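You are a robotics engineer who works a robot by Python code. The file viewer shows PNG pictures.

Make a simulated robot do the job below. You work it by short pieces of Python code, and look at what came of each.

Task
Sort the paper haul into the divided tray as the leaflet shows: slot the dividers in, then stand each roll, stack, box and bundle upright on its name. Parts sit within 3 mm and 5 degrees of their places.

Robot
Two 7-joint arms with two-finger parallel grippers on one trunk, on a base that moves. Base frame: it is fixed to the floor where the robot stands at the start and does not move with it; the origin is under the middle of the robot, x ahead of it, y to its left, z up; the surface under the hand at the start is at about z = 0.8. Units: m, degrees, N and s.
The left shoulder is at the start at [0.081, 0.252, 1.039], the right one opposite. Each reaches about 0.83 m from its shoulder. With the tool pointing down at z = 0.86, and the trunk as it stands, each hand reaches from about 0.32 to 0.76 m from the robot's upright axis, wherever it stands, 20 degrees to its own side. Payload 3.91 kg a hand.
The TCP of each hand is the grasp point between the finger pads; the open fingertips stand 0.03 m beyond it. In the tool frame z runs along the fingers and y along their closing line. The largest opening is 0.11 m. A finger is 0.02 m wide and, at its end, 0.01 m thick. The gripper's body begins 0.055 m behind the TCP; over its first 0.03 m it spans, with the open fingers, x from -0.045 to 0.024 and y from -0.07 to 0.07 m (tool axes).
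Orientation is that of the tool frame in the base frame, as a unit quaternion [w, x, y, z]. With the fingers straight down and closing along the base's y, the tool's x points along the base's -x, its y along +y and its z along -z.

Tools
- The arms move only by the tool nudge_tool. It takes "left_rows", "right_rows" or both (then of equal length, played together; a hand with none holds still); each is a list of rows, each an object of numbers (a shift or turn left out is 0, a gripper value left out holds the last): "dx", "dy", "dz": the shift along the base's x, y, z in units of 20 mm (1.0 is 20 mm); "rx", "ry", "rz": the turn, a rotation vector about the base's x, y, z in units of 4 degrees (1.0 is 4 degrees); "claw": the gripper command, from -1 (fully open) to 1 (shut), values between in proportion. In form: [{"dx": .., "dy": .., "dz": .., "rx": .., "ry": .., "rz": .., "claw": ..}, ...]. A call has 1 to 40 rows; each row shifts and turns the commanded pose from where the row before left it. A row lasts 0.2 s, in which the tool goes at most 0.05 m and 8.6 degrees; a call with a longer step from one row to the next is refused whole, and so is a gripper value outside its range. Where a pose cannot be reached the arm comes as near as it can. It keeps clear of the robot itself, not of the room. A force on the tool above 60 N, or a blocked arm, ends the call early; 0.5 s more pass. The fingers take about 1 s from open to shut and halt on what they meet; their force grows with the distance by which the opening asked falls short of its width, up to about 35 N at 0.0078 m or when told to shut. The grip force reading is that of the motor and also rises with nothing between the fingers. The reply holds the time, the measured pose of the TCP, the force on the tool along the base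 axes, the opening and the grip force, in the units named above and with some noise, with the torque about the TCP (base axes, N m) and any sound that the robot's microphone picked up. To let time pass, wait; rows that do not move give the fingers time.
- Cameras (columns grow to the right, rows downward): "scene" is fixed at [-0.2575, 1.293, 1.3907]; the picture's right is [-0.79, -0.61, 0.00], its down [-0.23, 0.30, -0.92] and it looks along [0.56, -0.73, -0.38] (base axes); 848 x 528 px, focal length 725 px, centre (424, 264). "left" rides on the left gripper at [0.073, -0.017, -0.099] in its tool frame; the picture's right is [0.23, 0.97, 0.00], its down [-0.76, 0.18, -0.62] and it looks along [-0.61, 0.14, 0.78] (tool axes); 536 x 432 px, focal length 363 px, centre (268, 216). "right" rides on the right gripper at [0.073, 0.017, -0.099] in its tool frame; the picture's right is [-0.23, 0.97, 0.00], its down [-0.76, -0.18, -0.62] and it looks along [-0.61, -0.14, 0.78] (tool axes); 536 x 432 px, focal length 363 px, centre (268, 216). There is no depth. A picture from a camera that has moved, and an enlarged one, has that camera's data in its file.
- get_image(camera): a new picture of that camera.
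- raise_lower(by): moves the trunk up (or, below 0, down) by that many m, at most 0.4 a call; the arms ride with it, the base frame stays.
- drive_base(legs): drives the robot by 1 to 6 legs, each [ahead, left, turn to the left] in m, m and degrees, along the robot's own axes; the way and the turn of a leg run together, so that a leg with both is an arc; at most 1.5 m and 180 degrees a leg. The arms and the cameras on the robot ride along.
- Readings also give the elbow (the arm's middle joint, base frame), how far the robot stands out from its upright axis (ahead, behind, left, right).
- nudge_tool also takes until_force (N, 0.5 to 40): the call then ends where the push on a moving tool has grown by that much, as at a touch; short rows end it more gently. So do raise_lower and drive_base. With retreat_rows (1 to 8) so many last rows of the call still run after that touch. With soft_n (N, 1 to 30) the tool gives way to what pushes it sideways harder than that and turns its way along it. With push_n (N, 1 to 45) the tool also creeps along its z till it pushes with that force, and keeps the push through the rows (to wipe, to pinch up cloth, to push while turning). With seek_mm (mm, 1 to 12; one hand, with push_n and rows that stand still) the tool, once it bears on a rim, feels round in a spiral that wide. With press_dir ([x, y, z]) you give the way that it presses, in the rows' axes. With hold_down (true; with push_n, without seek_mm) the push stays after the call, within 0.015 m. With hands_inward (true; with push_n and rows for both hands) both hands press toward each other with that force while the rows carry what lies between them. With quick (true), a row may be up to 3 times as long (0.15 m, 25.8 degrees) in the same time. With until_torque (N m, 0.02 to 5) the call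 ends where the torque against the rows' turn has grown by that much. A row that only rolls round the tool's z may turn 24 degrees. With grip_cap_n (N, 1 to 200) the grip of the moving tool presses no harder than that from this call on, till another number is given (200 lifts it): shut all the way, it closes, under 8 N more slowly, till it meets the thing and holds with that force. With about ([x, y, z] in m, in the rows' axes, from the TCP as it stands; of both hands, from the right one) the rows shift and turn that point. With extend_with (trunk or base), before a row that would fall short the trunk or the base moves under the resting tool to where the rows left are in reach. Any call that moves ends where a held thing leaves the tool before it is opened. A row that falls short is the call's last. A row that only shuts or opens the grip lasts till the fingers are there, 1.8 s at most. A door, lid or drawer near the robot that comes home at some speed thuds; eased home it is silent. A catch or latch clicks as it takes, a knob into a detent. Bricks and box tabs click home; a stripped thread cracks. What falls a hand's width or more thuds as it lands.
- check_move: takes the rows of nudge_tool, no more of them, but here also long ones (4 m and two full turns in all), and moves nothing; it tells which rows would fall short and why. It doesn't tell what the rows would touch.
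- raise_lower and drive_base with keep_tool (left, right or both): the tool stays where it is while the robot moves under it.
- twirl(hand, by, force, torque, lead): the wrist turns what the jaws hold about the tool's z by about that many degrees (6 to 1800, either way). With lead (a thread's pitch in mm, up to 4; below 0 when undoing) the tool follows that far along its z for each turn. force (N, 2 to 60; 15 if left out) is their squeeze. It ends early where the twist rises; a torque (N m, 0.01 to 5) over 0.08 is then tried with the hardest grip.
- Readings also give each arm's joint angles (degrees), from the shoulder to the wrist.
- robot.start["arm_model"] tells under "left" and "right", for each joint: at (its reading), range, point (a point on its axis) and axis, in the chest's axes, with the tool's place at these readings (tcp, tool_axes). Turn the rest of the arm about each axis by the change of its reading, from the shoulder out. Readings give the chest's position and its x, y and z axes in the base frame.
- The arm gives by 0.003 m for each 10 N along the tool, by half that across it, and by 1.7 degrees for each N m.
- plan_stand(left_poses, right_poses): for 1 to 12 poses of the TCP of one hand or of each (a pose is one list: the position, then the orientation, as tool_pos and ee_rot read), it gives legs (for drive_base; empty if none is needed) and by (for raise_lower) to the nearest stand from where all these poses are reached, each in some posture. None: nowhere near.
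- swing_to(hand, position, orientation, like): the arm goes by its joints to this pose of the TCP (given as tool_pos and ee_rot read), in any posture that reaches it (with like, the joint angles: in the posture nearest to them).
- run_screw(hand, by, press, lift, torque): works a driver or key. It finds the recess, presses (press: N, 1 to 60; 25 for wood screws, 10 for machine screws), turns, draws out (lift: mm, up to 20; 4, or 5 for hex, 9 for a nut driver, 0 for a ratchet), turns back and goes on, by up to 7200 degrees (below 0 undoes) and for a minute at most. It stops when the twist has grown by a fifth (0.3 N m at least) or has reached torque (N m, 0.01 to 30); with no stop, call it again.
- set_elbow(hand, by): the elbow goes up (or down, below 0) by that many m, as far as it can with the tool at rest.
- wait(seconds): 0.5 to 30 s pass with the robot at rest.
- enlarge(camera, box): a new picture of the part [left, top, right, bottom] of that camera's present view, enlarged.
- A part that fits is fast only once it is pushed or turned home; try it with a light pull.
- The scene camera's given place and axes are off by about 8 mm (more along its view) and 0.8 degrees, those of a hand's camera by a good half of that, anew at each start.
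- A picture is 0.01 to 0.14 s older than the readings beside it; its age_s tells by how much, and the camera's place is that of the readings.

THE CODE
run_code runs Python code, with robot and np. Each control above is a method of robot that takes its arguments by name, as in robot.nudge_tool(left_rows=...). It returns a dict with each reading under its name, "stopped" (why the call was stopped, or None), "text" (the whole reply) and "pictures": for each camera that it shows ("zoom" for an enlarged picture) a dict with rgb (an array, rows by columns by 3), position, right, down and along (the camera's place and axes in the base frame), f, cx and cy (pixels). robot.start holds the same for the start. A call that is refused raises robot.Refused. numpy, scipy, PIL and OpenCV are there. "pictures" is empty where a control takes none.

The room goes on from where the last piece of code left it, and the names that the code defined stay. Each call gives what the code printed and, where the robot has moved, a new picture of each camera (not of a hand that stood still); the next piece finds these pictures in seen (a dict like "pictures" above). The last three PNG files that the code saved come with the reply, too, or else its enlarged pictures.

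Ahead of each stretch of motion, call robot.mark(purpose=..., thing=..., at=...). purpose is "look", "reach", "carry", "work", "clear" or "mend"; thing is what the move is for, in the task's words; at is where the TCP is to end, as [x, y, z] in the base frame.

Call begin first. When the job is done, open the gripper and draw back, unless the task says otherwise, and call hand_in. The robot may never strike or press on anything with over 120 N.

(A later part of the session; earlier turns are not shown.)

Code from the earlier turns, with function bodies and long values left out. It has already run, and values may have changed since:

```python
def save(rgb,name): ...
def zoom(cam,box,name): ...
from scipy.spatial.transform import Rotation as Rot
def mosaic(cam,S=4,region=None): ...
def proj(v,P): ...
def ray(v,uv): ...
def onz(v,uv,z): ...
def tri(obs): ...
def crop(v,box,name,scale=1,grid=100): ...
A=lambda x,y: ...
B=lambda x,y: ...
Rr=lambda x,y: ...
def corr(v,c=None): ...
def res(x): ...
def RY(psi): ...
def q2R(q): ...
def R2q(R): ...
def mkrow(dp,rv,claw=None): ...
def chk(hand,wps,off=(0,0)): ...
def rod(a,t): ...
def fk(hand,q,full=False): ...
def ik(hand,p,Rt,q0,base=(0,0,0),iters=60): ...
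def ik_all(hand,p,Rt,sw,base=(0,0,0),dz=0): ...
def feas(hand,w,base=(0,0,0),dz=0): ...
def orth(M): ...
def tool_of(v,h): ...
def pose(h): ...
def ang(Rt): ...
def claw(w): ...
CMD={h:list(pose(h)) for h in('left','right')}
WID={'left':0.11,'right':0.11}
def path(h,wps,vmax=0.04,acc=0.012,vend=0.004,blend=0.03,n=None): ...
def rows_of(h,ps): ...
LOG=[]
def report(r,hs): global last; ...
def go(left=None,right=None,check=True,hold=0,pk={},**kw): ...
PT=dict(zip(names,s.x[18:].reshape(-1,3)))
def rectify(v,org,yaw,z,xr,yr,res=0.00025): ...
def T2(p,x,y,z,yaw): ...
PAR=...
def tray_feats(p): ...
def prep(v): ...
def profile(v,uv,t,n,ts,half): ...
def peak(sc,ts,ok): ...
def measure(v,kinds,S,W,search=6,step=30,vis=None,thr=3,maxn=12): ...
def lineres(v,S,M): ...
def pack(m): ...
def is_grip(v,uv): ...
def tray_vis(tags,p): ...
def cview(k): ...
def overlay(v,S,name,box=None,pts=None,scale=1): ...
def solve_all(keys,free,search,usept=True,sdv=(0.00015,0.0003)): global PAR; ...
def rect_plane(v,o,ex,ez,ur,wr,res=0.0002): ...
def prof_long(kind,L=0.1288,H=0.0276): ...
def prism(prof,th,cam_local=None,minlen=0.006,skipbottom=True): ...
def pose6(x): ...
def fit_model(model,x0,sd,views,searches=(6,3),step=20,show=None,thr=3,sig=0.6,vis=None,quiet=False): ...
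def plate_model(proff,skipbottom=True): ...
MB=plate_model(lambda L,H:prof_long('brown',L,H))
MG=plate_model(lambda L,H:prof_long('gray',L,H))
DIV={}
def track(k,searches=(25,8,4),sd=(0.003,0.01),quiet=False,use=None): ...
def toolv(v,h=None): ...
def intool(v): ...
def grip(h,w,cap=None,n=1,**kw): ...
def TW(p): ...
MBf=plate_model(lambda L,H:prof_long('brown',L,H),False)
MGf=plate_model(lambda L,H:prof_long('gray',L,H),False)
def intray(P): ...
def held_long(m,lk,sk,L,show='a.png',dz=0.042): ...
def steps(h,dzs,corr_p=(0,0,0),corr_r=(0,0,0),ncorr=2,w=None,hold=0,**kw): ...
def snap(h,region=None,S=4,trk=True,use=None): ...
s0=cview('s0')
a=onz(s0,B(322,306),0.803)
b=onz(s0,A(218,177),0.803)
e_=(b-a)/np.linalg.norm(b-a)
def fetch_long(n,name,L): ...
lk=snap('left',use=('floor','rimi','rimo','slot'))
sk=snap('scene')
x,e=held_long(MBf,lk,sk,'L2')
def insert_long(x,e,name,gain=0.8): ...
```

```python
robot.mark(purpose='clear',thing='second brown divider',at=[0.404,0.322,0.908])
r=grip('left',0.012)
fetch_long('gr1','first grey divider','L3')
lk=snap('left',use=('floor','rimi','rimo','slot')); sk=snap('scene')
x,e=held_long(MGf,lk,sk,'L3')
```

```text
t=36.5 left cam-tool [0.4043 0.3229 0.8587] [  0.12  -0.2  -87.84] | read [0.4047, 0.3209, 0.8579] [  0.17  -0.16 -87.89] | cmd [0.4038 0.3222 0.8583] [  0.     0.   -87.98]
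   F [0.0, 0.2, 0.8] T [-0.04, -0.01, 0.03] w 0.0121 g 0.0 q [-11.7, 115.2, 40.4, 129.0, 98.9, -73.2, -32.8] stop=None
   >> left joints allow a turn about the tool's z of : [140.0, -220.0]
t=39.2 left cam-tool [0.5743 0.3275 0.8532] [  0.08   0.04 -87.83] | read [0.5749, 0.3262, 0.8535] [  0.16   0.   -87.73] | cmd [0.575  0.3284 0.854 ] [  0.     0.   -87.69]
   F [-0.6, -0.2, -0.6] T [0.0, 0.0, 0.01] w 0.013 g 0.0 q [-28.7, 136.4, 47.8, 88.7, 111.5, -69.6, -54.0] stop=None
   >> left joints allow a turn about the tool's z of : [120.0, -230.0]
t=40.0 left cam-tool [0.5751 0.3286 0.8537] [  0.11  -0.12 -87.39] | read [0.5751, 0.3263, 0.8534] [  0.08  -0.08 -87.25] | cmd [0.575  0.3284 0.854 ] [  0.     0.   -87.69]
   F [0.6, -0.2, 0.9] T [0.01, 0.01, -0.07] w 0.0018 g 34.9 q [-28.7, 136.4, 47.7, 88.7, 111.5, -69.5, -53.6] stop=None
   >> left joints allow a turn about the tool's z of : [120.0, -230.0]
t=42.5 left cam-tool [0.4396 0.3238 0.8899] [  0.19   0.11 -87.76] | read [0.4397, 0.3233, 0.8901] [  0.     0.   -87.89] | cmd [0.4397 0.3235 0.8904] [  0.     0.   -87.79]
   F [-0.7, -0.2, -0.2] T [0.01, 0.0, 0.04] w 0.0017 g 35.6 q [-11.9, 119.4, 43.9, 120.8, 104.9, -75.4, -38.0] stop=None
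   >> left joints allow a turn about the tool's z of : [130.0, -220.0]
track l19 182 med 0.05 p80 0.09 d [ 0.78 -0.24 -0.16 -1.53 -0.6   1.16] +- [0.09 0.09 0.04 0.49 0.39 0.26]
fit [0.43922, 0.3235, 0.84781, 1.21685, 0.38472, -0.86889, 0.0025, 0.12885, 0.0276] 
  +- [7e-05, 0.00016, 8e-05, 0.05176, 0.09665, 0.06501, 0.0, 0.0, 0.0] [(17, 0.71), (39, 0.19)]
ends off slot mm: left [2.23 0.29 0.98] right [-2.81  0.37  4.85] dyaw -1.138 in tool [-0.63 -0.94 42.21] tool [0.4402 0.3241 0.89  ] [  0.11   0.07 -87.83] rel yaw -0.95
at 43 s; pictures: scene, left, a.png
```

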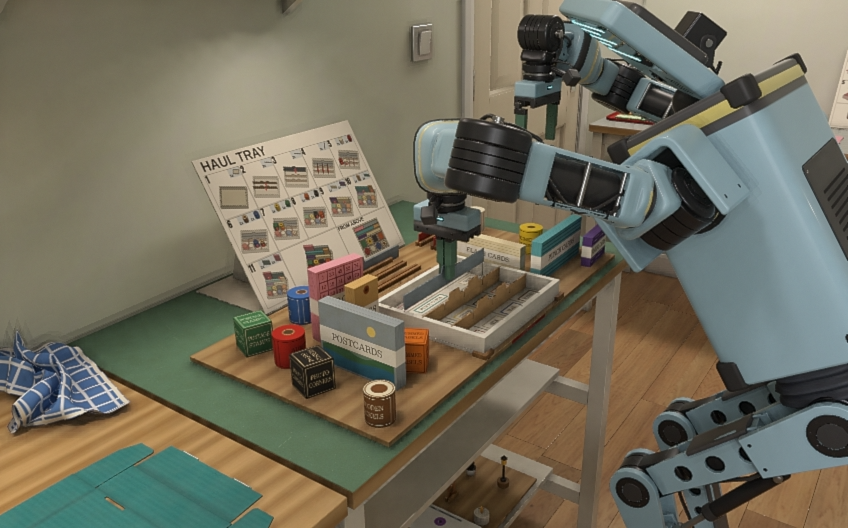

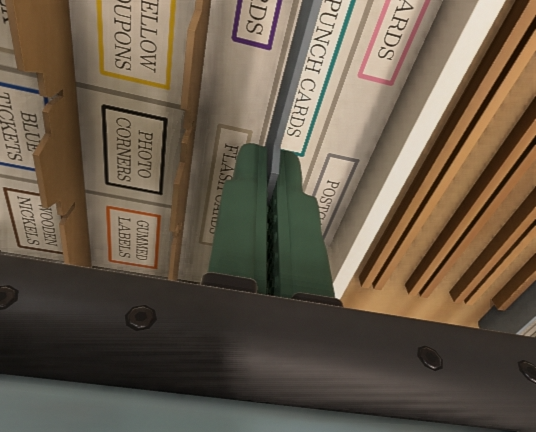

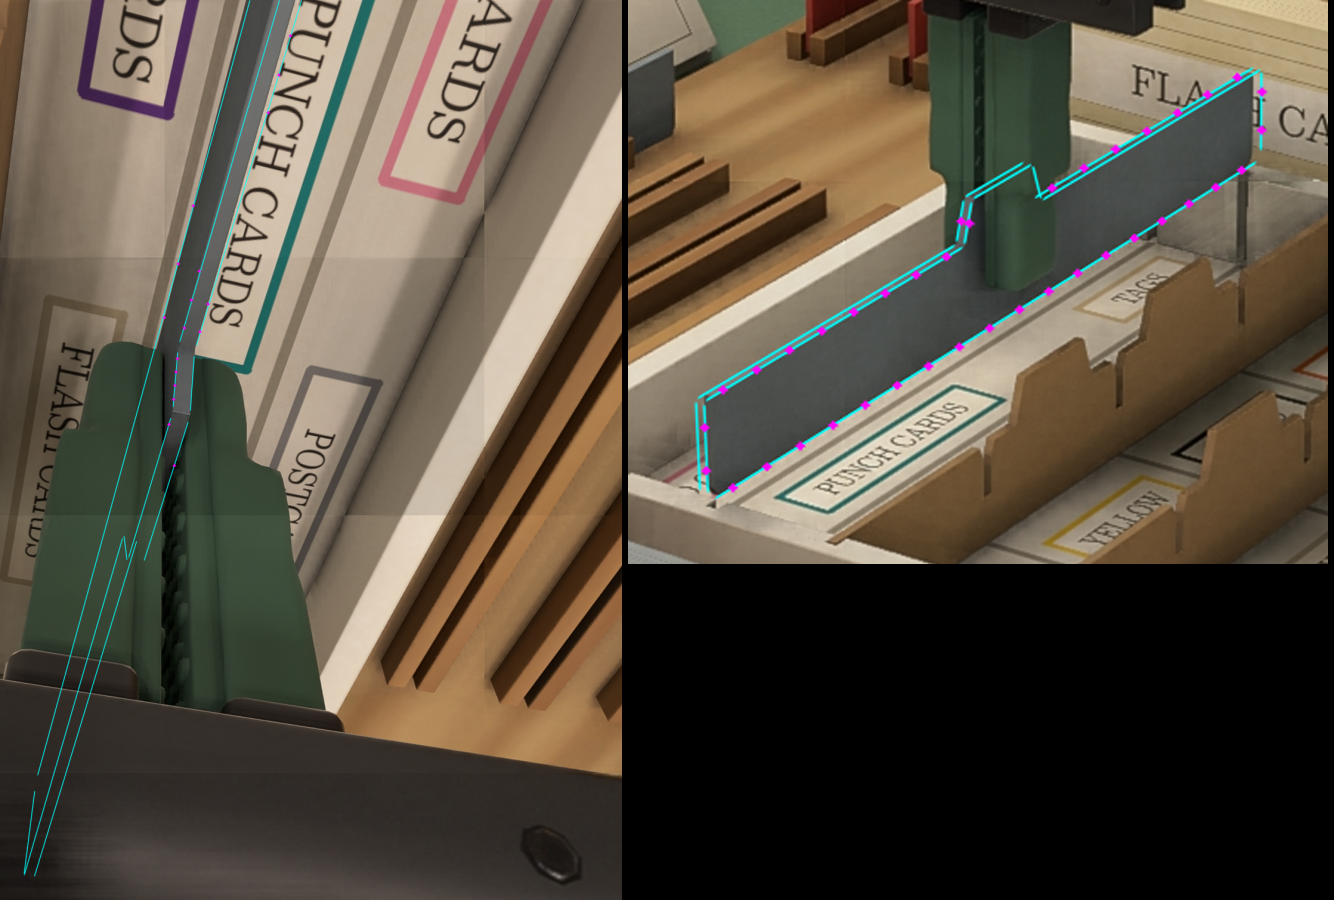

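```python
def score_model(model,x,views,tol=1.2):
    sc=[]
    for v in views:
        S=np.array(list(model(x,v['position']).values())); M=pack(measure(v,['e']*len(S),S,np.zeros((len(S),3)),2.5,20,vis=lambda v,i,P,uv: not is_grip(v,uv),thr=3,maxn=25))
        e=lineres(v,S,M); sc.append(float(np.exp(-(e/tol)**2).sum()))
    return sc
def held_long(m,lk,sk,L,show='a.png',dz=0.0417):
    v=cview(lk); p,Rt=toolv(v); a=ang(Rt); c=p+Rt@[-0.0003,-0.00065,dz]; vs=[v,cview(sk)]; best=[]
    for dy in(0.15,-0.2,0.5,0.9,-0.6):
        x=fit_model(m,[*c,a[2]+90+dy,0.1,0,0.0025,0.12885,0.0276],[.0005,.001,.001,.3,.3,.2,0,0,0],vs,searches=(4,2.5,2),quiet=True)
        sc=score_model(m,x,vs); best.append((sc[0]+2*sc[1],x,sc))
    best.sort(key=lambda b:-b[0]); print([(round(b[0],1),round(b[1][3],2)) for b in best])
    x=fit_model(m,best[0][1],[.0005,.001,.001,.3,.3,.2,0,0,0],vs,searches=(2,),show=show)
    Rm,t=pose6(x); e=[intray(t+Rm@[0,s*0.1275,0])-[PAR[L],s*0.1275,PAR['H']] for s in(1,-1)]
    print('ends off slot mm: left',(e[0]*1000).round(2),'right',(e[1]*1000).round(2),'dyaw',round(x[3]-PAR['tyaw'],3),'in tool',(Rt.T@(t-p)*1000).round(2),'tool',p,a.round(2),'rel yaw',round(x[3]-a[2]-90,2))
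    return x,e
x,e=held_long(MGf,lk,sk,'L3')
```

```text
[(102.8, np.float64(2.23)), (102.7, np.float64(2.26)), (102.1, np.float64(2.3)), (102.1, np.float64(2.28)), (102.0, np.float64(2.27))]
fit [0.43967, 0.32372, 0.84748, 2.24709, 0.17844, -0.06299, 0.0025, 0.12885, 0.0276] 
  +- [4e-05, 0.00017, 7e-05, 0.04031, 0.05439, 0.05852, 0.0, 0.0, 0.0] [(31, 0.14), (40, 0.25)]
ends off slot mm: left [0.41 0.52 2.45] right [-0.07  0.52  2.73] dyaw -0.108 in tool [-0.43 -0.48 42.53] tool [0.4402 0.3241 0.89  ] [  0.11   0.07 -87.83] rel yaw 0.08
at 43 s; pictures: a.png
```

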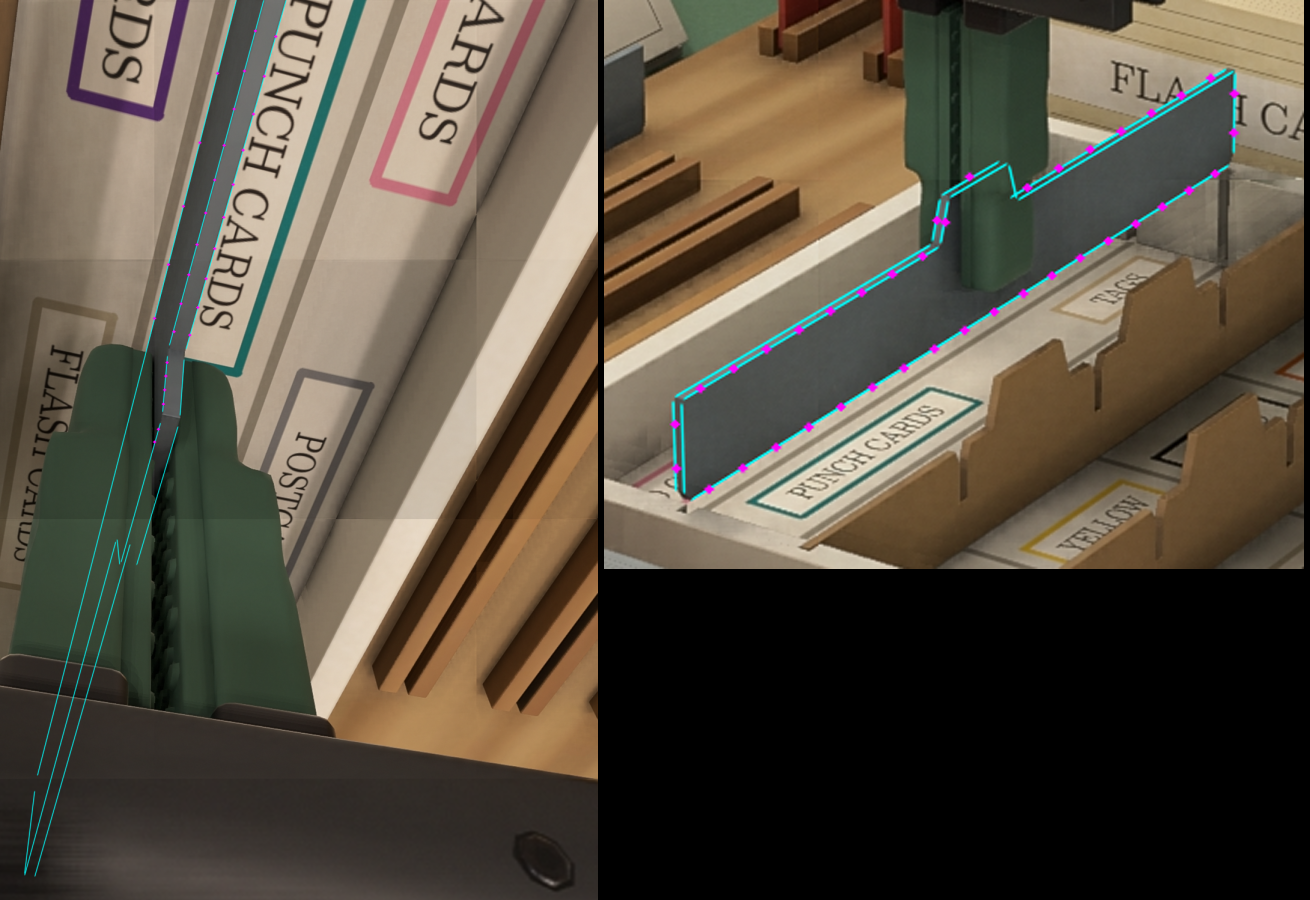

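```python
r=insert_long(x,e,'first grey divider',1.0)
```

```text
t=45.9 left cam-tool [0.4394 0.3235 0.8596] [  0.05  -0.08 -87.76] | read [0.4386, 0.3219, 0.8597] [  0.17  -0.16 -87.73] | cmd [0.4396 0.323  0.8588] [  0.     0.   -87.69]
   F [1.1, 2.0, 2.3] T [-0.03, -0.03, 0.06] w 0.0017 g 35.2 q [-15.2, 120.0, 42.0, 121.5, 101.3, -71.2, -36.5] stop=None
   >> left joints allow a turn about the tool's z of : [130.0, -220.0]
went down 0.030694244345343735 of 0.030228572865719894
at 46 s; pictures: scene, left
```

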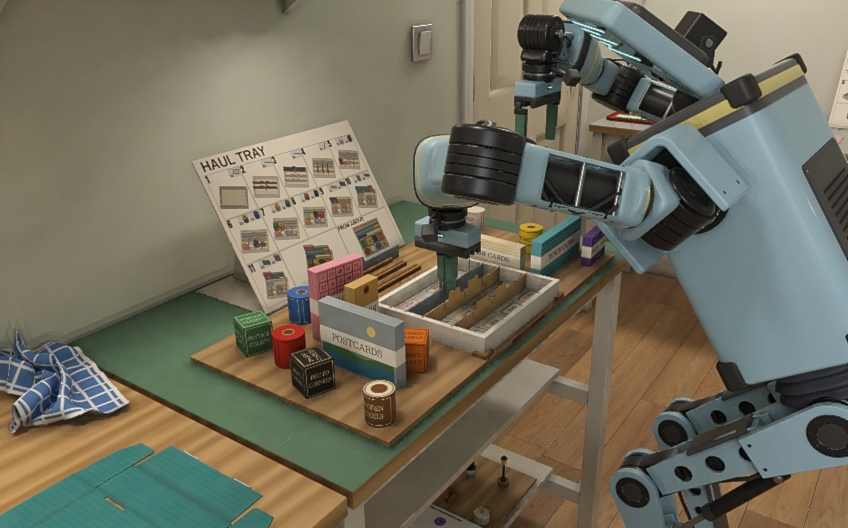

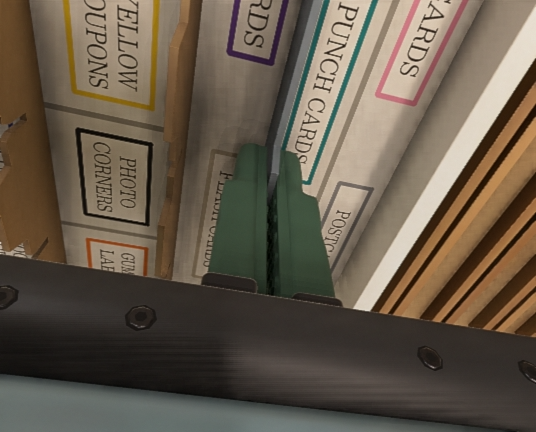

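```python
robot.mark(purpose='clear',thing='first grey divider',at=[0.44,0.323,0.908])
r=grip('left',0.012)
fetch_long('gr2','second grey divider','L4')
lk=snap('left',use=('floor','rimi','rimo','slot')); sk=snap('scene')
x,e=held_long(MGf,lk,sk,'L4',dz=0.0423)
```

```text
t=46.5 left cam-tool [0.4393 0.322  0.8584] [  0.08  -0.14 -87.9 ] | read [0.4398, 0.3206, 0.8582] [  0.17  -0.16 -87.73] | cmd [0.4396 0.323  0.8588] [  0.     0.   -87.69]
   F [0.9, -0.6, 0.7] T [-0.04, -0.02, 0.03] w 0.0117 g 0.1 q [-15.3, 119.9, 41.9, 121.6, 101.2, -71.0, -36.4] stop=None
   >> left joints allow a turn about the tool's z of : [130.0, -220.0]
t=49.4 left cam-tool [0.6475 0.3316 0.8535] [ -0.02  -0.01 -87.42] | read [0.6476, 0.3301, 0.8537] [ -0.08   0.08 -87.41] | cmd [0.6469 0.3317 0.854 ] [  0.    0.  -87.6]
   F [-1.0, -0.4, -0.6] T [0.02, 0.0, 0.01] w 0.0137 g 0.0 q [-38.6, 145.5, 55.1, 64.8, 114.5, -75.0, -64.8] stop=None
   >> left joints allow a turn about the tool's z of : [110.0, -230.0]
t=50.0 left cam-tool [0.6473 0.3318 0.8535] [ -0.02  -0.   -87.45] | read [0.6474, 0.3302, 0.8537] [ -0.08   0.08 -87.41] | cmd [0.6469 0.3317 0.854 ] [  0.    0.  -87.6]
   F [-0.9, -0.1, 0.7] T [0.0, 0.01, -0.01] w 0.0016 g 35.0 q [-38.6, 145.5, 55.1, 64.9, 114.5, -75.1, -64.9] stop=None
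   >> left joints allow a turn about the tool's z of : [110.0, -230.0]
t=52.9 left cam-tool [0.4688 0.3226 0.8913] [ -0.04   0.06 -87.38] | read [0.4682, 0.3226, 0.8911] [ -0.08   0.08 -87.41] | cmd [0.4697 0.3247 0.8904] [  0.     0.   -87.79]
   F [0.4, -0.4, -1.2] T [0.04, -0.01, 0.0] w 0.0016 g 35.3 q [-17.2, 121.6, 49.2, 114.5, 105.5, -76.7, -40.2] stop=None
   >> left joints allow a turn about the tool's z of : [130.0, -230.0]
track l21 141 med 0.05 p80 0.11 d [ 0.78 -0.81 -0.03 -1.09 -0.76  0.74] +- [0.16 0.1  0.09 0.56 0.74 0.43]
[(108.2, np.float64(2.62)), (108.2, np.float64(2.61)), (108.1, np.float64(2.61)), (108.1, np.float64(2.6)), (107.9, np.float64(2.63))]
fit [0.46875, 0.32374, 0.84883, 2.608, 0.11357, -0.0194, 0.0025, 0.12885, 0.0276] 
  +- [4e-05, 0.00013, 7e-05, 0.03444, 0.05241, 0.05675, 0.0, 0.0, 0.0] [(32, 0.17), (43, 0.28)]
ends off slot mm: left [-1.38 -0.65  3.89] right [-0.26 -0.65  3.98] dyaw 0.253 in tool [ 0.52 -0.52 42.1 ] tool [0.4693 0.3233 0.8909] [ -0.1    0.05 -87.44] rel yaw 0.05
at 53 s; pictures: scene, left, a.png
```

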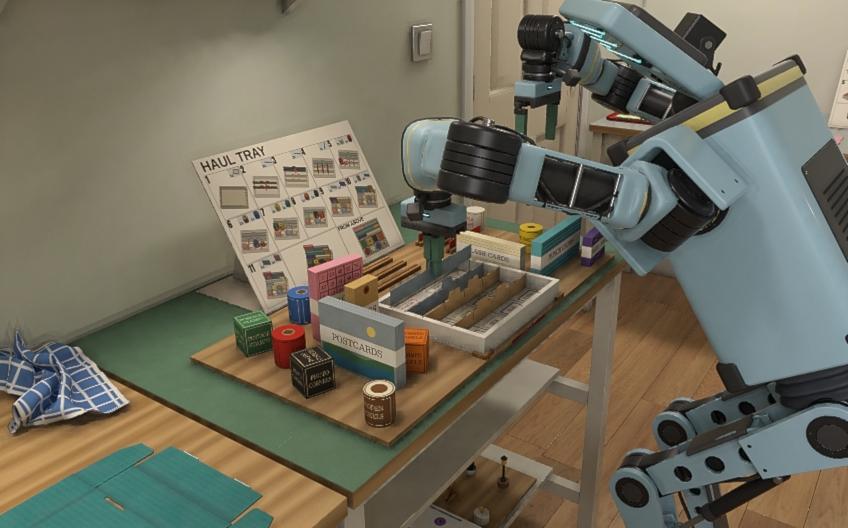

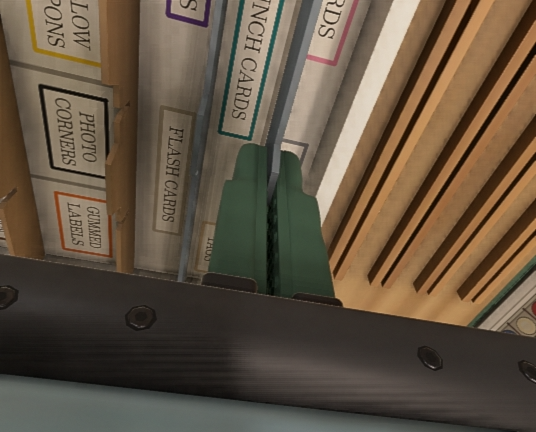

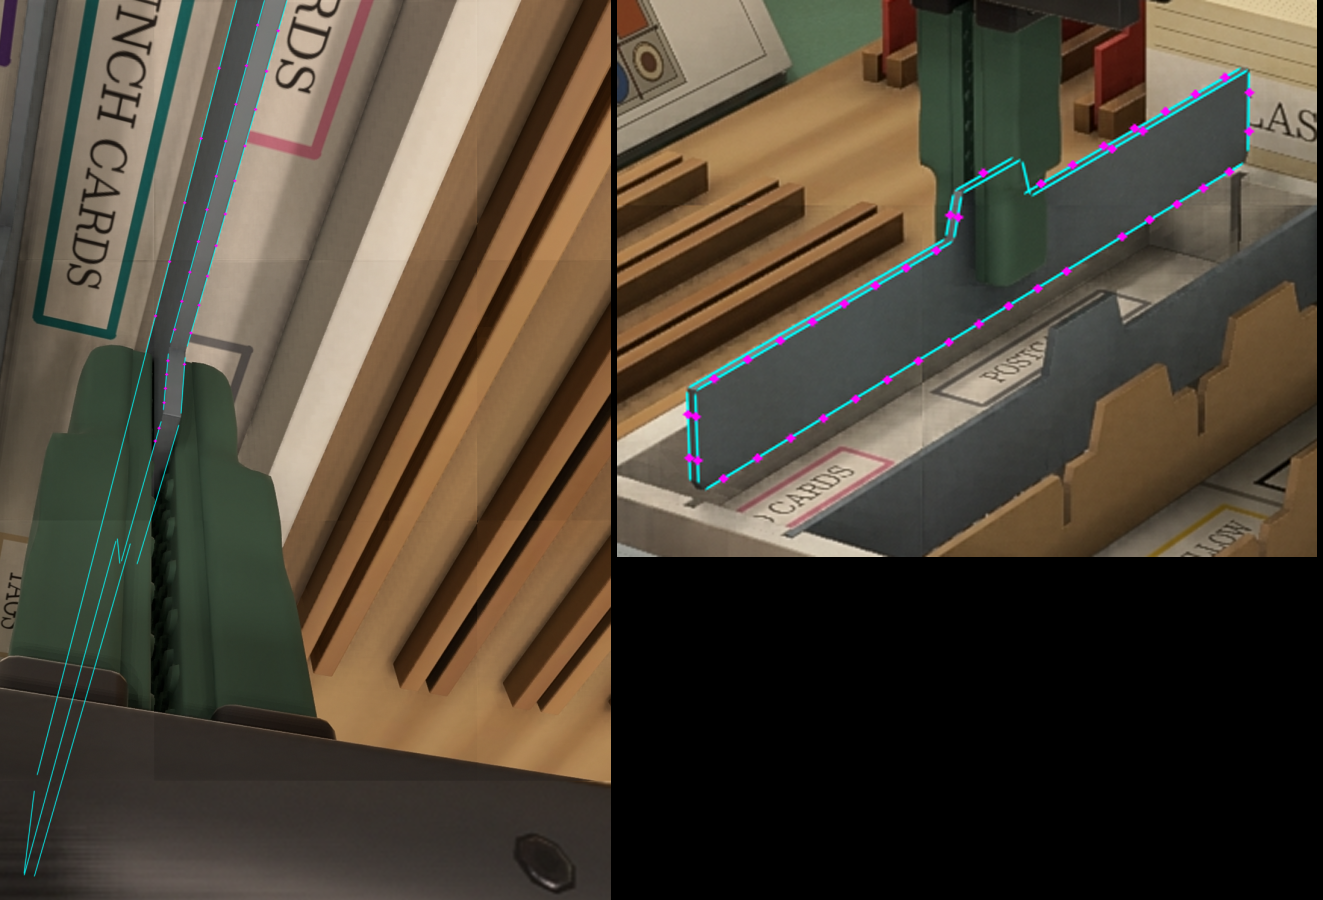

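```python
robot.mark(purpose='work',thing='slot the second grey divider in',at=[0.47,0.325,0.859])
r=steps('left',[-.0012,-.0008],(0.0006,0.0003,0),(0,0,-0.12),hold=1)
lk=snap('left',use=('floor','rimi','rimo','slot')); sk=snap('scene')
x,e=held_long(MGf,lk,sk,'L4',dz=0.0423)
```

```text
t=53.9 left cam-tool [0.4701 0.3254 0.8901] [ -0.1    0.03 -87.89] | read [0.4696, 0.3234, 0.8899] [  0.     0.   -87.89] | cmd [0.4703 0.325  0.8884] [  0.     0.   -87.91]
   F [0.0, -0.5, -0.1] T [0.04, 0.02, -0.03] w 0.0016 g 35.2 q [-17.5, 121.5, 49.1, 114.4, 105.2, -76.5, -40.9] stop=None
   >> left joints allow a turn about the tool's z of : [130.0, -230.0]
track l23 143 med 0.06 p80 0.13 d [-0.46 -0.59  1.38  0.05 -0.81  0.83] +- [0.14 0.1  0.09 0.53 0.7  0.4 ]
[(103.2, np.float64(2.07)), (103.2, np.float64(2.06)), (103.2, np.float64(2.08)), (103.1, np.float64(2.08)), (94.2, np.float64(2.25))]
fit [0.46916, 0.32526, 0.84613, 2.07342, 0.12154, 0.0056, 0.0025, 0.12885, 0.0276] 
  +- [4e-05, 0.00015, 7e-05, 0.03662, 0.05181, 0.05762, 0.0, 0.0, 0.0] [(32, 0.09), (41, 0.27)]
ends off slot mm: left [0.28 0.84 1.25] right [-0.98  0.85  1.22] dyaw -0.282 in tool [ 0.46 -0.49 42.54] tool [0.4697 0.3249 0.8887] [ -0.1    0.03 -87.96] rel yaw 0.03
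at 54 s; pictures: scene, a.png
```

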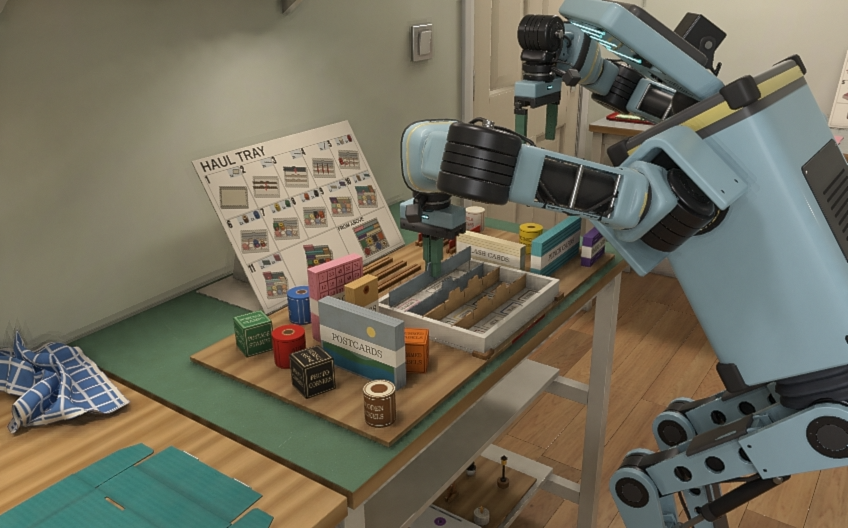

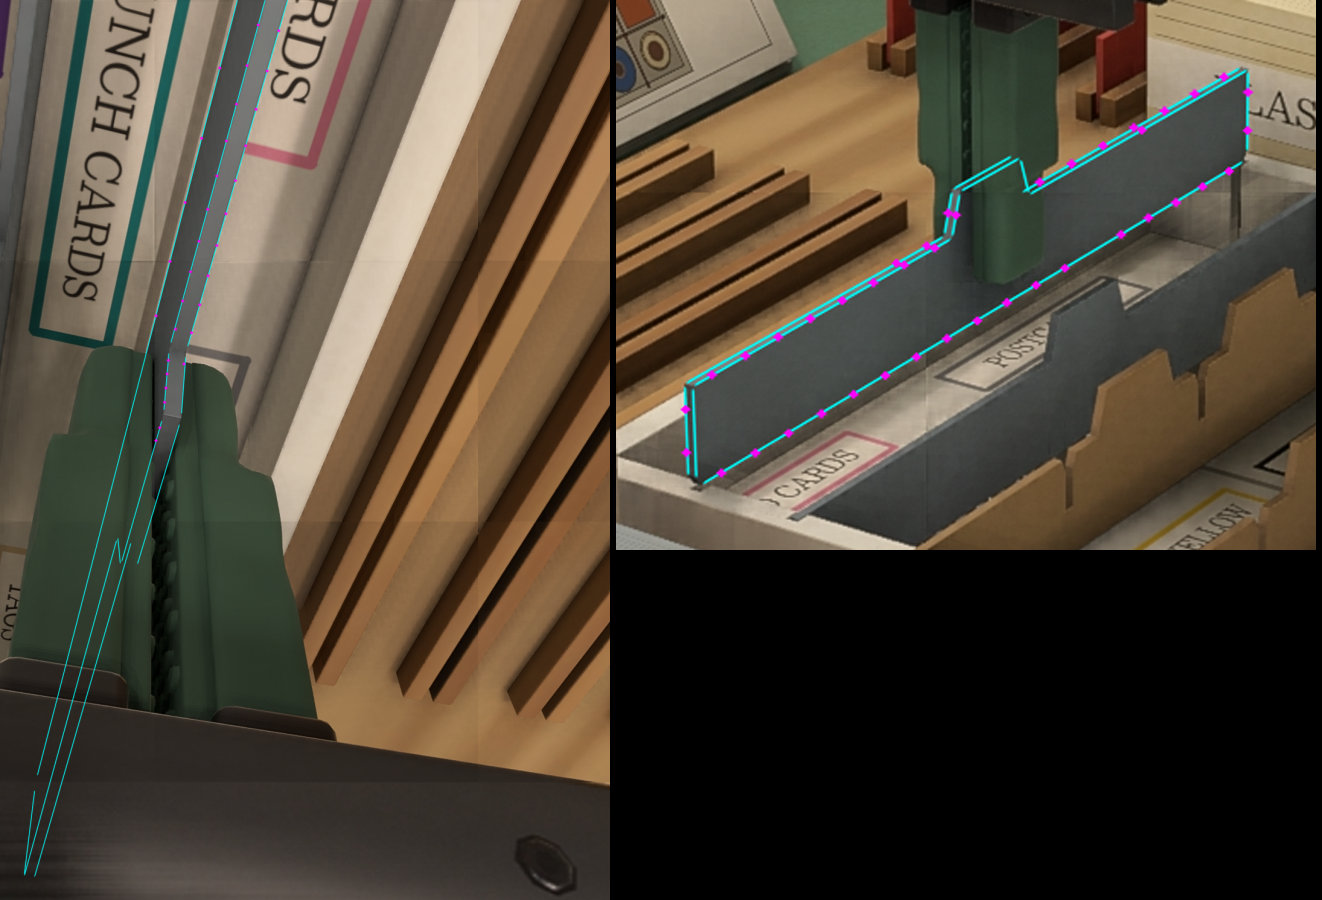

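```python
r=steps('left',[-.0002,-.0002],(0.00035,-0.0005,0),(0,0,0.27),hold=1)
lk=snap('left',use=('floor','rimi','rimo','slot')); sk=snap('scene')
x,e=held_long(MGf,lk,sk,'L4',dz=0.0423,show=None)
```

```text
t=54.5 left cam-tool [0.4706 0.3234 0.8886] [ -0.09  -0.01 -87.53] | read [0.4709, 0.3224, 0.8883] [  0.     0.   -87.41] | cmd [0.4707 0.3245 0.888 ] [  0.     0.   -87.64]
   F [0.9, -0.4, 0.6] T [0.0, 0.02, -0.01] w 0.0016 g 34.5 q [-17.6, 121.7, 49.1, 114.3, 105.2, -76.3, -40.3] stop=None
   >> left joints allow a turn about the tool's z of : [130.0, -230.0]
track l25 144 med 0.07 p80 0.13 d [ 0.08 -0.96  0.54  0.28 -0.07 -1.97] +- [0.14 0.1  0.09 0.53 0.7  0.4 ]
[(102.2, np.float64(2.59)), (102.1, np.float64(2.59)), (102.1, np.float64(2.58)), (102.1, np.float64(2.57)), (80.4, np.float64(2.6))]
fit [0.47, 0.3242, 0.84519, 2.58651, 0.15776, 0.04445, 0.0025, 0.12885, 0.0276] 
  +- [4e-05, 0.00014, 7e-05, 0.03589, 0.05148, 0.05499, 0.0, 0.0, 0.0] [(32, 0.12), (45, 0.23)]
ends off slot mm: left [-0.07 -0.25  0.39] right [ 0.96 -0.24  0.19] dyaw 0.231 in tool [ 0.49 -0.51 42.39] tool [0.4706 0.3238 0.8876] [ -0.09   0.06 -87.45] rel yaw 0.03
at 55 s; pictures: scene, 384_zoom.png, 385_zoom.png, 386_zoom.png
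```

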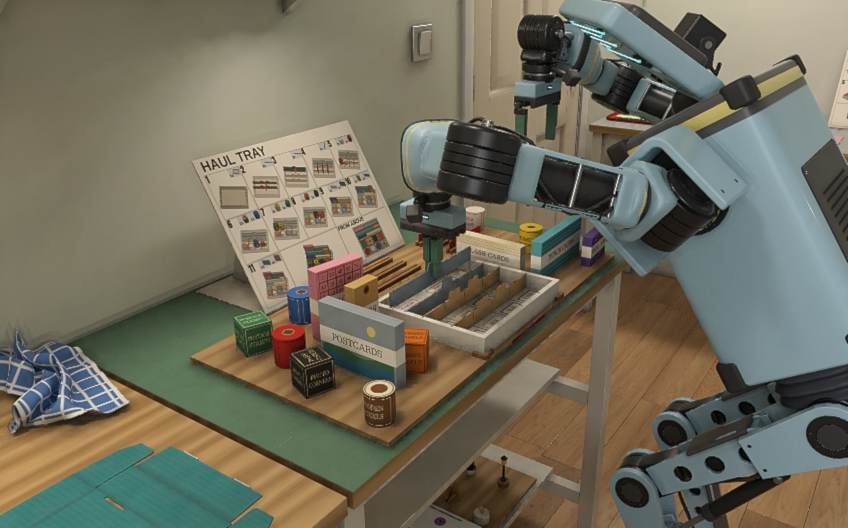

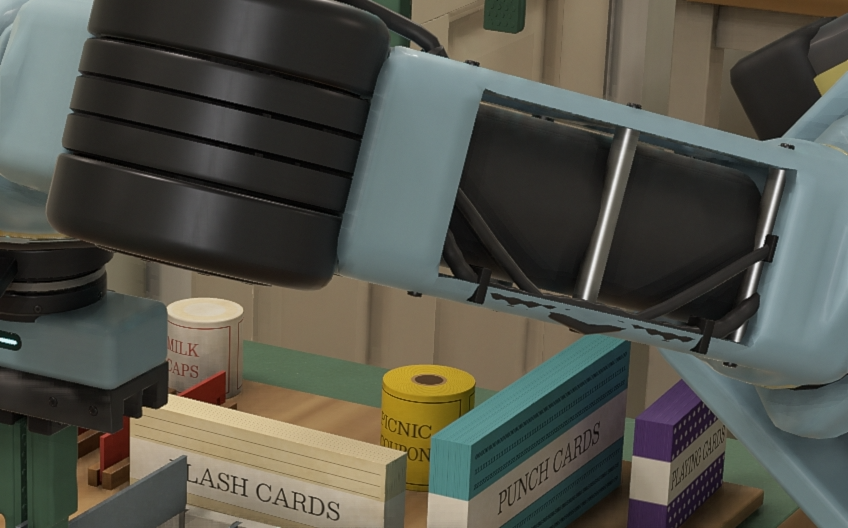

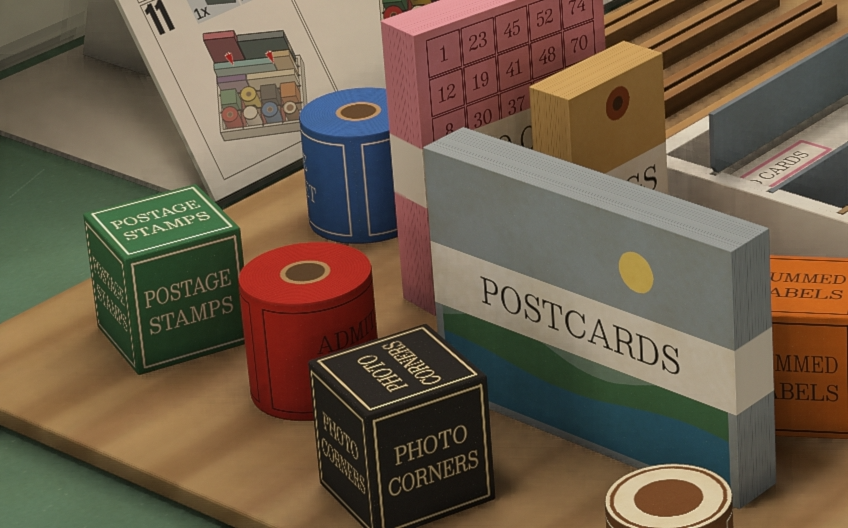

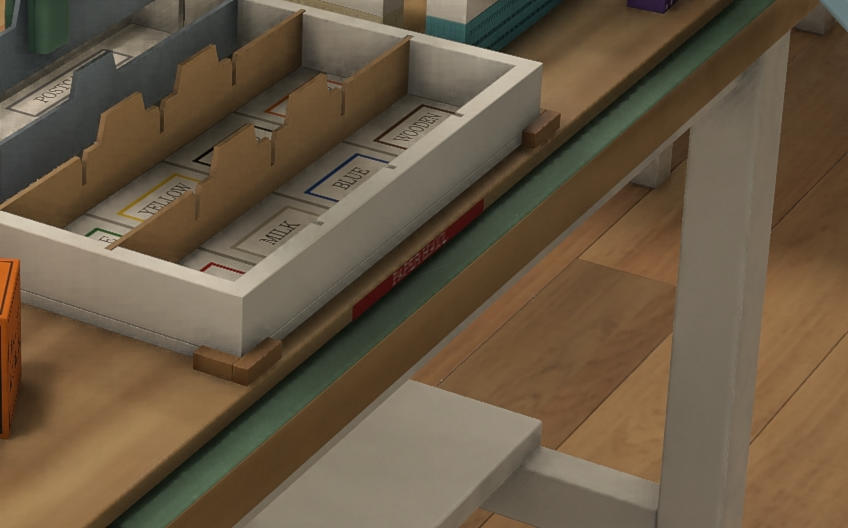

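```python
def rel(h,lst,**kw):
    """lst of (dx,dy,dz in mm, rz deg[,rx,ry])"""
    p,Rt=CMD[h]; ps=[]
    for s in lst:
        s=list(s)+[0]*(6-len(s)); p=p+np.array(s[:3])/1000; Rt=Rot.from_rotvec(np.radians([s[4],s[5],s[3]])).as_matrix()@Rt; ps.append((p,Rt,WID[h]))
    r=robot.nudge_tool(**{h+'_rows':rows_of(h,ps)},**kw); CMD[h]=[p,Rt]; report(r,[h])
    if r['stopped']: CMD[h]=list(pose(h))
    return r
r=rel('left',[(-.3,.1,-.3),(0,0,-.5),(0,0,-.5,-.08),(0,0,-.5,-.08),(0,0,-.7),(0,0,-1),(0,0,-1.5),(0,0,-2)],until_force=5)
```

```text
t=56.5 left cam-tool [0.4704 0.3256 0.8803] [ -0.02   0.16 -87.57] | read [0.4704, 0.3232, 0.8827] [ -0.08   0.08 -87.41] | cmd [0.4704 0.3246 0.881 ] [  0.    0.  -87.8]
   F [-0.4, -0.1, -0.2] T [0.01, -0.01, -0.02] w 0.0016 g 35.2 q [-18.2, 121.7, 48.6, 114.5, 104.6, -75.5, -40.2] stop=None
   >> left joints allow a turn about the tool's z of : [130.0, -220.0]
at 57 s; pictures: scene, left
```

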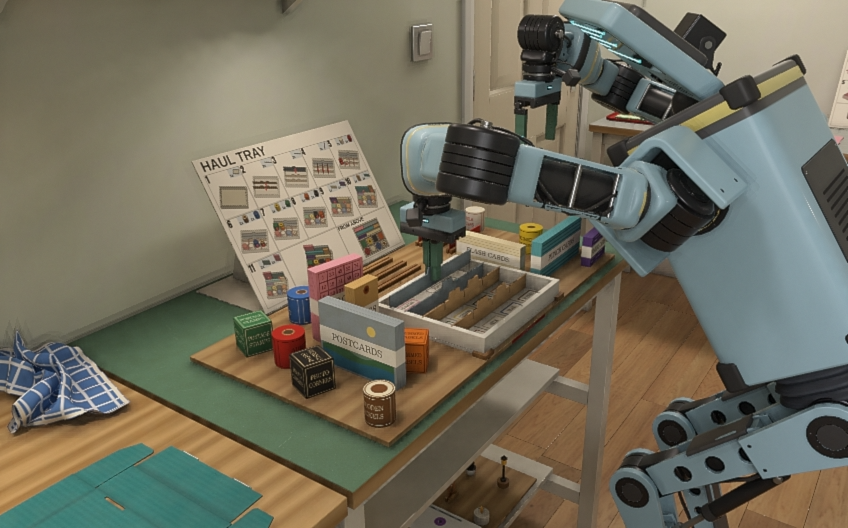

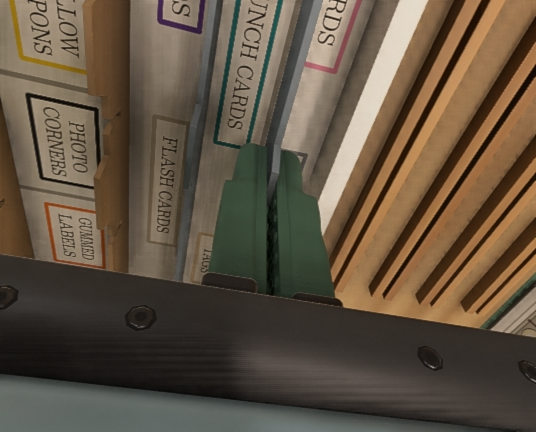

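```python
lk=snap('left',use=('floor','rimi','rimo','slot')); sk=snap('scene')
x,e=held_long(MGf,lk,sk,'L4',dz=0.0423)
if max(e[0][2],e[1][2])<-0.004:
    rem=(PAR['H']+min(e[0][2],e[1][2])+0.0015)*1000
    r=rel('left',[(0,0,-rem*f) for f in(.12,.18,.22,.2,.13,.08,.07,0)],until_force=5)
```

```text
track l27 139 med 0.07 p80 0.16 d [-0.54  1.41  0.13 -1.04  1.55 -0.04] +- [0.14 0.11 0.09 0.63 0.69 0.41]
[(106.3, np.float64(2.47)), (104.5, np.float64(2.47)), (104.5, np.float64(2.48)), (104.5, np.float64(2.48)), (104.4, np.float64(2.48))]
fit [0.46985, 0.32479, 0.83878, 2.47549, 0.11272, 0.12236, 0.0025, 0.12885, 0.0276] 
  +- [4e-05, 0.00013, 7e-05, 0.03522, 0.05101, 0.0565, 0.0, 0.0, 0.0] [(32, 0.08), (42, 0.18)]
ends off slot mm: left [ 0.06  0.35 -5.84] right [ 0.59  0.35 -6.38] dyaw 0.12 in tool [ 0.65 -0.49 42.34] tool [0.4704 0.3242 0.8811] [ -0.06   0.08 -87.51] rel yaw -0.01
t=58.3 left cam-tool [0.4713 0.3241 0.8601] [ -0.05   0.04 -87.44] | read [0.4704, 0.3226, 0.8601] [  0.     0.   -87.41] | cmd [0.4704 0.3246 0.8581] [  0.    0.  -87.8]
   F [-0.4, -0.2, 2.1] T [-0.02, 0.04, -0.01] w 0.0016 g 34.9 q [-20.4, 121.9, 47.3, 114.8, 102.4, -72.7, -39.5] stop=None
   >> left joints allow a turn about the tool's z of : [130.0, -220.0]
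at 58 s; pictures: scene, left, a.png
```

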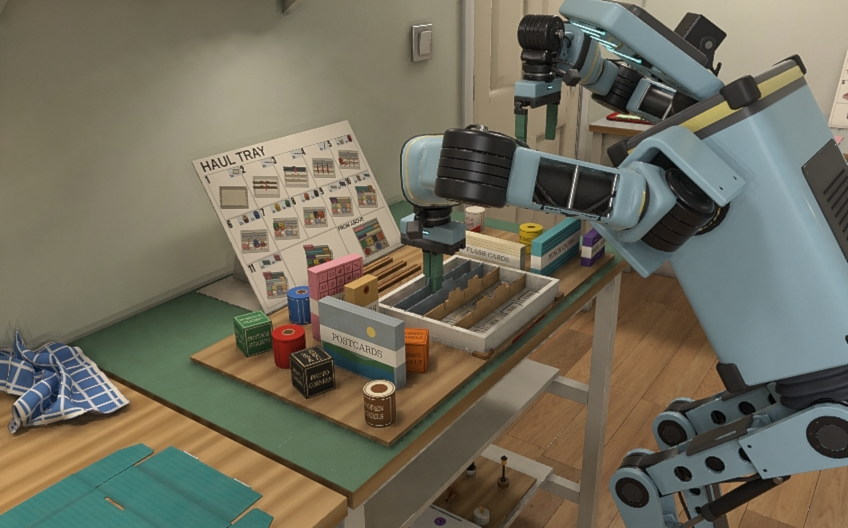

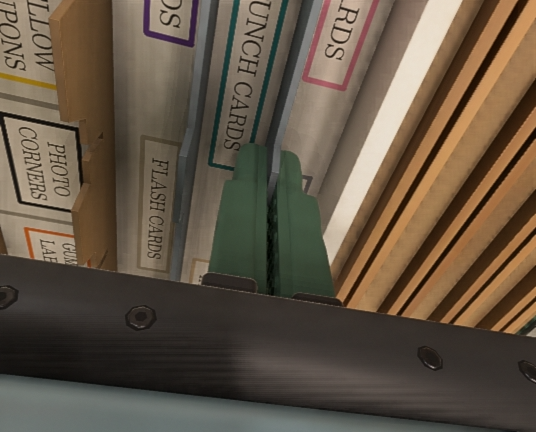

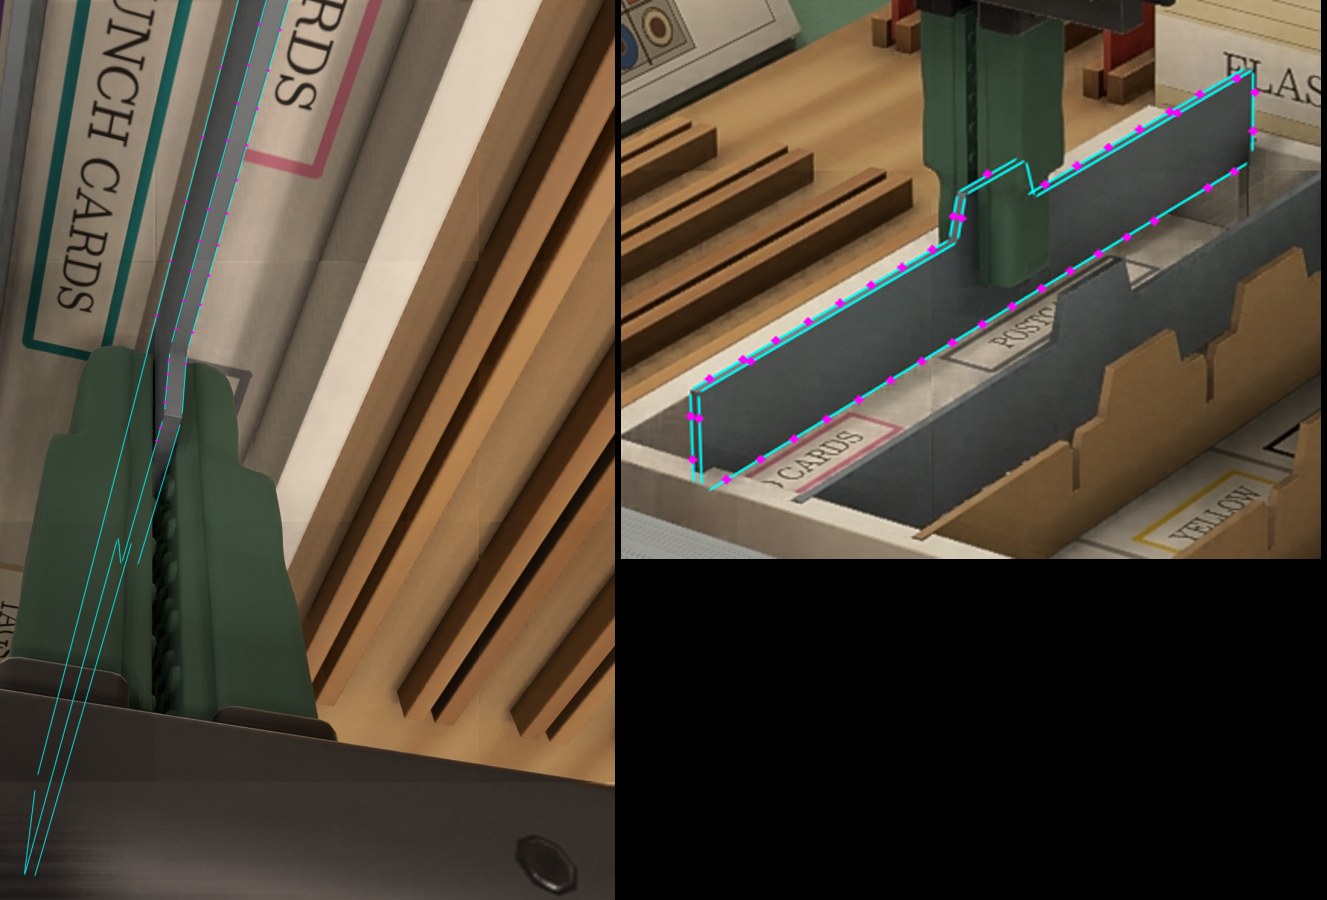

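```python
ZB=0.8111
def box_model(x,cam):
    # x,y,z(bottom),yaw,pitch,roll,lx,ly,h
    Rm,t=pose6(x); hx,hy,h=x[6]/2,x[7]/2,x[8]; cl=None if cam is None else Rm.T@(cam-t); out={}; m=0.0015
    vx=lambda s:cl is None or cl[0]*s>hx; vy=lambda s:cl is None or cl[1]*s>hy
    for s in(-1,1):
        out['tx',s]=[[s*hx,-hy+m,h],[s*hx,hy-m,h]]; out['ty',s]=[[-hx+m,s*hy,h],[hx-m,s*hy,h]]
        if vx(s): out['bx',s]=[[s*hx,-hy+m,0],[s*hx,hy-m,0]]
        if vy(s): out['by',s]=[[-hx+m,s*hy,0],[hx-m,s*hy,0]]
        for u in(-1,1):
            if vx(s) or vy(u): out['v',s,u]=[[s*hx,u*hy,m],[s*hx,u*hy,h-m]]
    return {k:np.array(v)@Rm.T+t for k,v in out.items()}
def cyl_model(x,cam,N=36):
    # x,y,z(bottom),0,pitch,roll,d,_,h
    Rm,t=pose6(x); r=x[6]/2; h=x[8]; cl=None if cam is None else Rm.T@(cam-t); out={}
    for i in range(N):
        a=2*np.pi*i/N; n=np.array([np.cos(a),np.sin(a),0]); tt=np.array([-n[1],n[0],0])*r*0.06; c=n*r*0.9994
        out['t',i]=[c-tt+[0,0,h],c+tt+[0,0,h]]
        if cl is None or (cl-c)@n>0.15*np.linalg.norm(cl[:2]): out['b',i]=[c-tt,c+tt]
    return {k:np.array(v)@Rm.T+t for k,v in out.items()}
s0,l0,r0=cview('s0'),cview('l0'),cview('r0')
def from_corners(c):
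    c=np.array(c); ctr=c.mean(0); e=(c[1]-c[0]+c[2]-c[3])/2; f=(c[3]-c[0]+c[2]-c[1])/2
    return [ctr[0],ctr[1],ZB,np.degrees(np.arctan2(e[1],e[0])),0,0,np.linalg.norm(e),np.linalg.norm(f),ctr[2]-ZB]
IT={}
IT['tags']=from_corners([PT['tag1'],PT['tag4'],PT['tag3'],PT['tag2']])
IT['bingo']=from_corners([PT['bin1'],PT['bin4'],PT['bin3'],PT['bin2']])
zp=PT['post1'][2]; IT['post']=from_corners([onz(s0,B(878,334),zp),onz(s0,B(839,358),zp),PT['post2'],PT['post1']])
IT['black']=from_corners([PT['ph1'],PT['ph4'],PT['ph3'],PT['ph2']])
zt=PT['ph1'][2]; IT['green']=from_corners([onz(s0,B(*u),zt) for u in((349,335),(305,292),(192,323),(234,368))])
oc=[onz(s0,B(964,428),zt),onz(s0,B(976,364),zt),onz(l0,(1445,68),zt)]; print('orange corners',oc,onz(l0,(1640,0),zt))
zf=PT['fl1'][2]; IT['flash']=from_corners([onz(s0,A(681,189),zf),onz(s0,A(701,181),zf),PT['fl1'],PT['fl2']])
IT['punch']=from_corners([onz(s0,A(*u),ZB+0.083) for u in((927,64),(889,57),(724,165),(765,171))])
for z in(0.064,): IT['play']=from_corners([onz(s0,A(*u),ZB+z) for u in((1030,101),(993,95),(930,148),(967,154))])
for n,k in(('red','red'),('blue','blue'),('yellow','yel'),('milk','milk')): IT[n]=[*PT[k][:2],ZB,0,0,0,0.048 if n!='milk' else 0.043,0,PT[k][2]-ZB]
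IT['wood']=[*onz(s0,B(777,603),ZB+0.05)[:2],ZB,0,0,0,0.04,0,0.05]
for n in IT: print(n,np.round(IT[n],4))
```

```text
orange corners [array([0.3173, 0.5457, 0.8633]), array([0.3442, 0.5028, 0.8633]), array([0.3845, 0.5288, 0.8633])] [0.3606 0.5678 0.8633]
tags [0.4676 0.5178 0.8111 1.5445 0.     0.     0.0202 0.0559 0.1049]
bingo [ 0.5209  0.5195  0.8111 -7.9523  0.      0.      0.0216  0.0958  0.1249]
post [ 0.3988  0.5973  0.8111 91.526   0.      0.      0.0219  0.1481  0.1049]
black [  0.4304   0.6693   0.8111 -18.1001   0.       0.       0.0471   0.0471   0.0518]
green [  0.5891   0.6437   0.8111 -19.2425   0.       0.       0.0467   0.0477   0.0522]
flash [  0.4665   0.1382   0.8111 -95.0653   0.       0.       0.0171   0.1502   0.0622]
punch [0.3598 0.059  0.8111 7.4031 0.     0.     0.0205 0.1864 0.083 ]
play [ 0.3131 -0.0163  0.8111  7.7801  0.      0.      0.0192  0.0908  0.064 ]
red [0.5135 0.6373 0.8111 0.     0.     0.     0.048  0.     0.051 ]
blue [0.6053 0.5218 0.8111 0.     0.     0.     0.048  0.     0.0509]
yellow [0.4436 0.0137 0.8111 0.     0.     0.     0.048  0.     0.0548]
milk [ 0.6156 -0.0317  0.8111  0.      0.      0.      0.043   0.      0.0476]
wood [0.2976 0.6744 0.8111 0.     0.     0.     0.04   0.     0.05  ]
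at 58 s; pictures: none, as the robot has not moved
```

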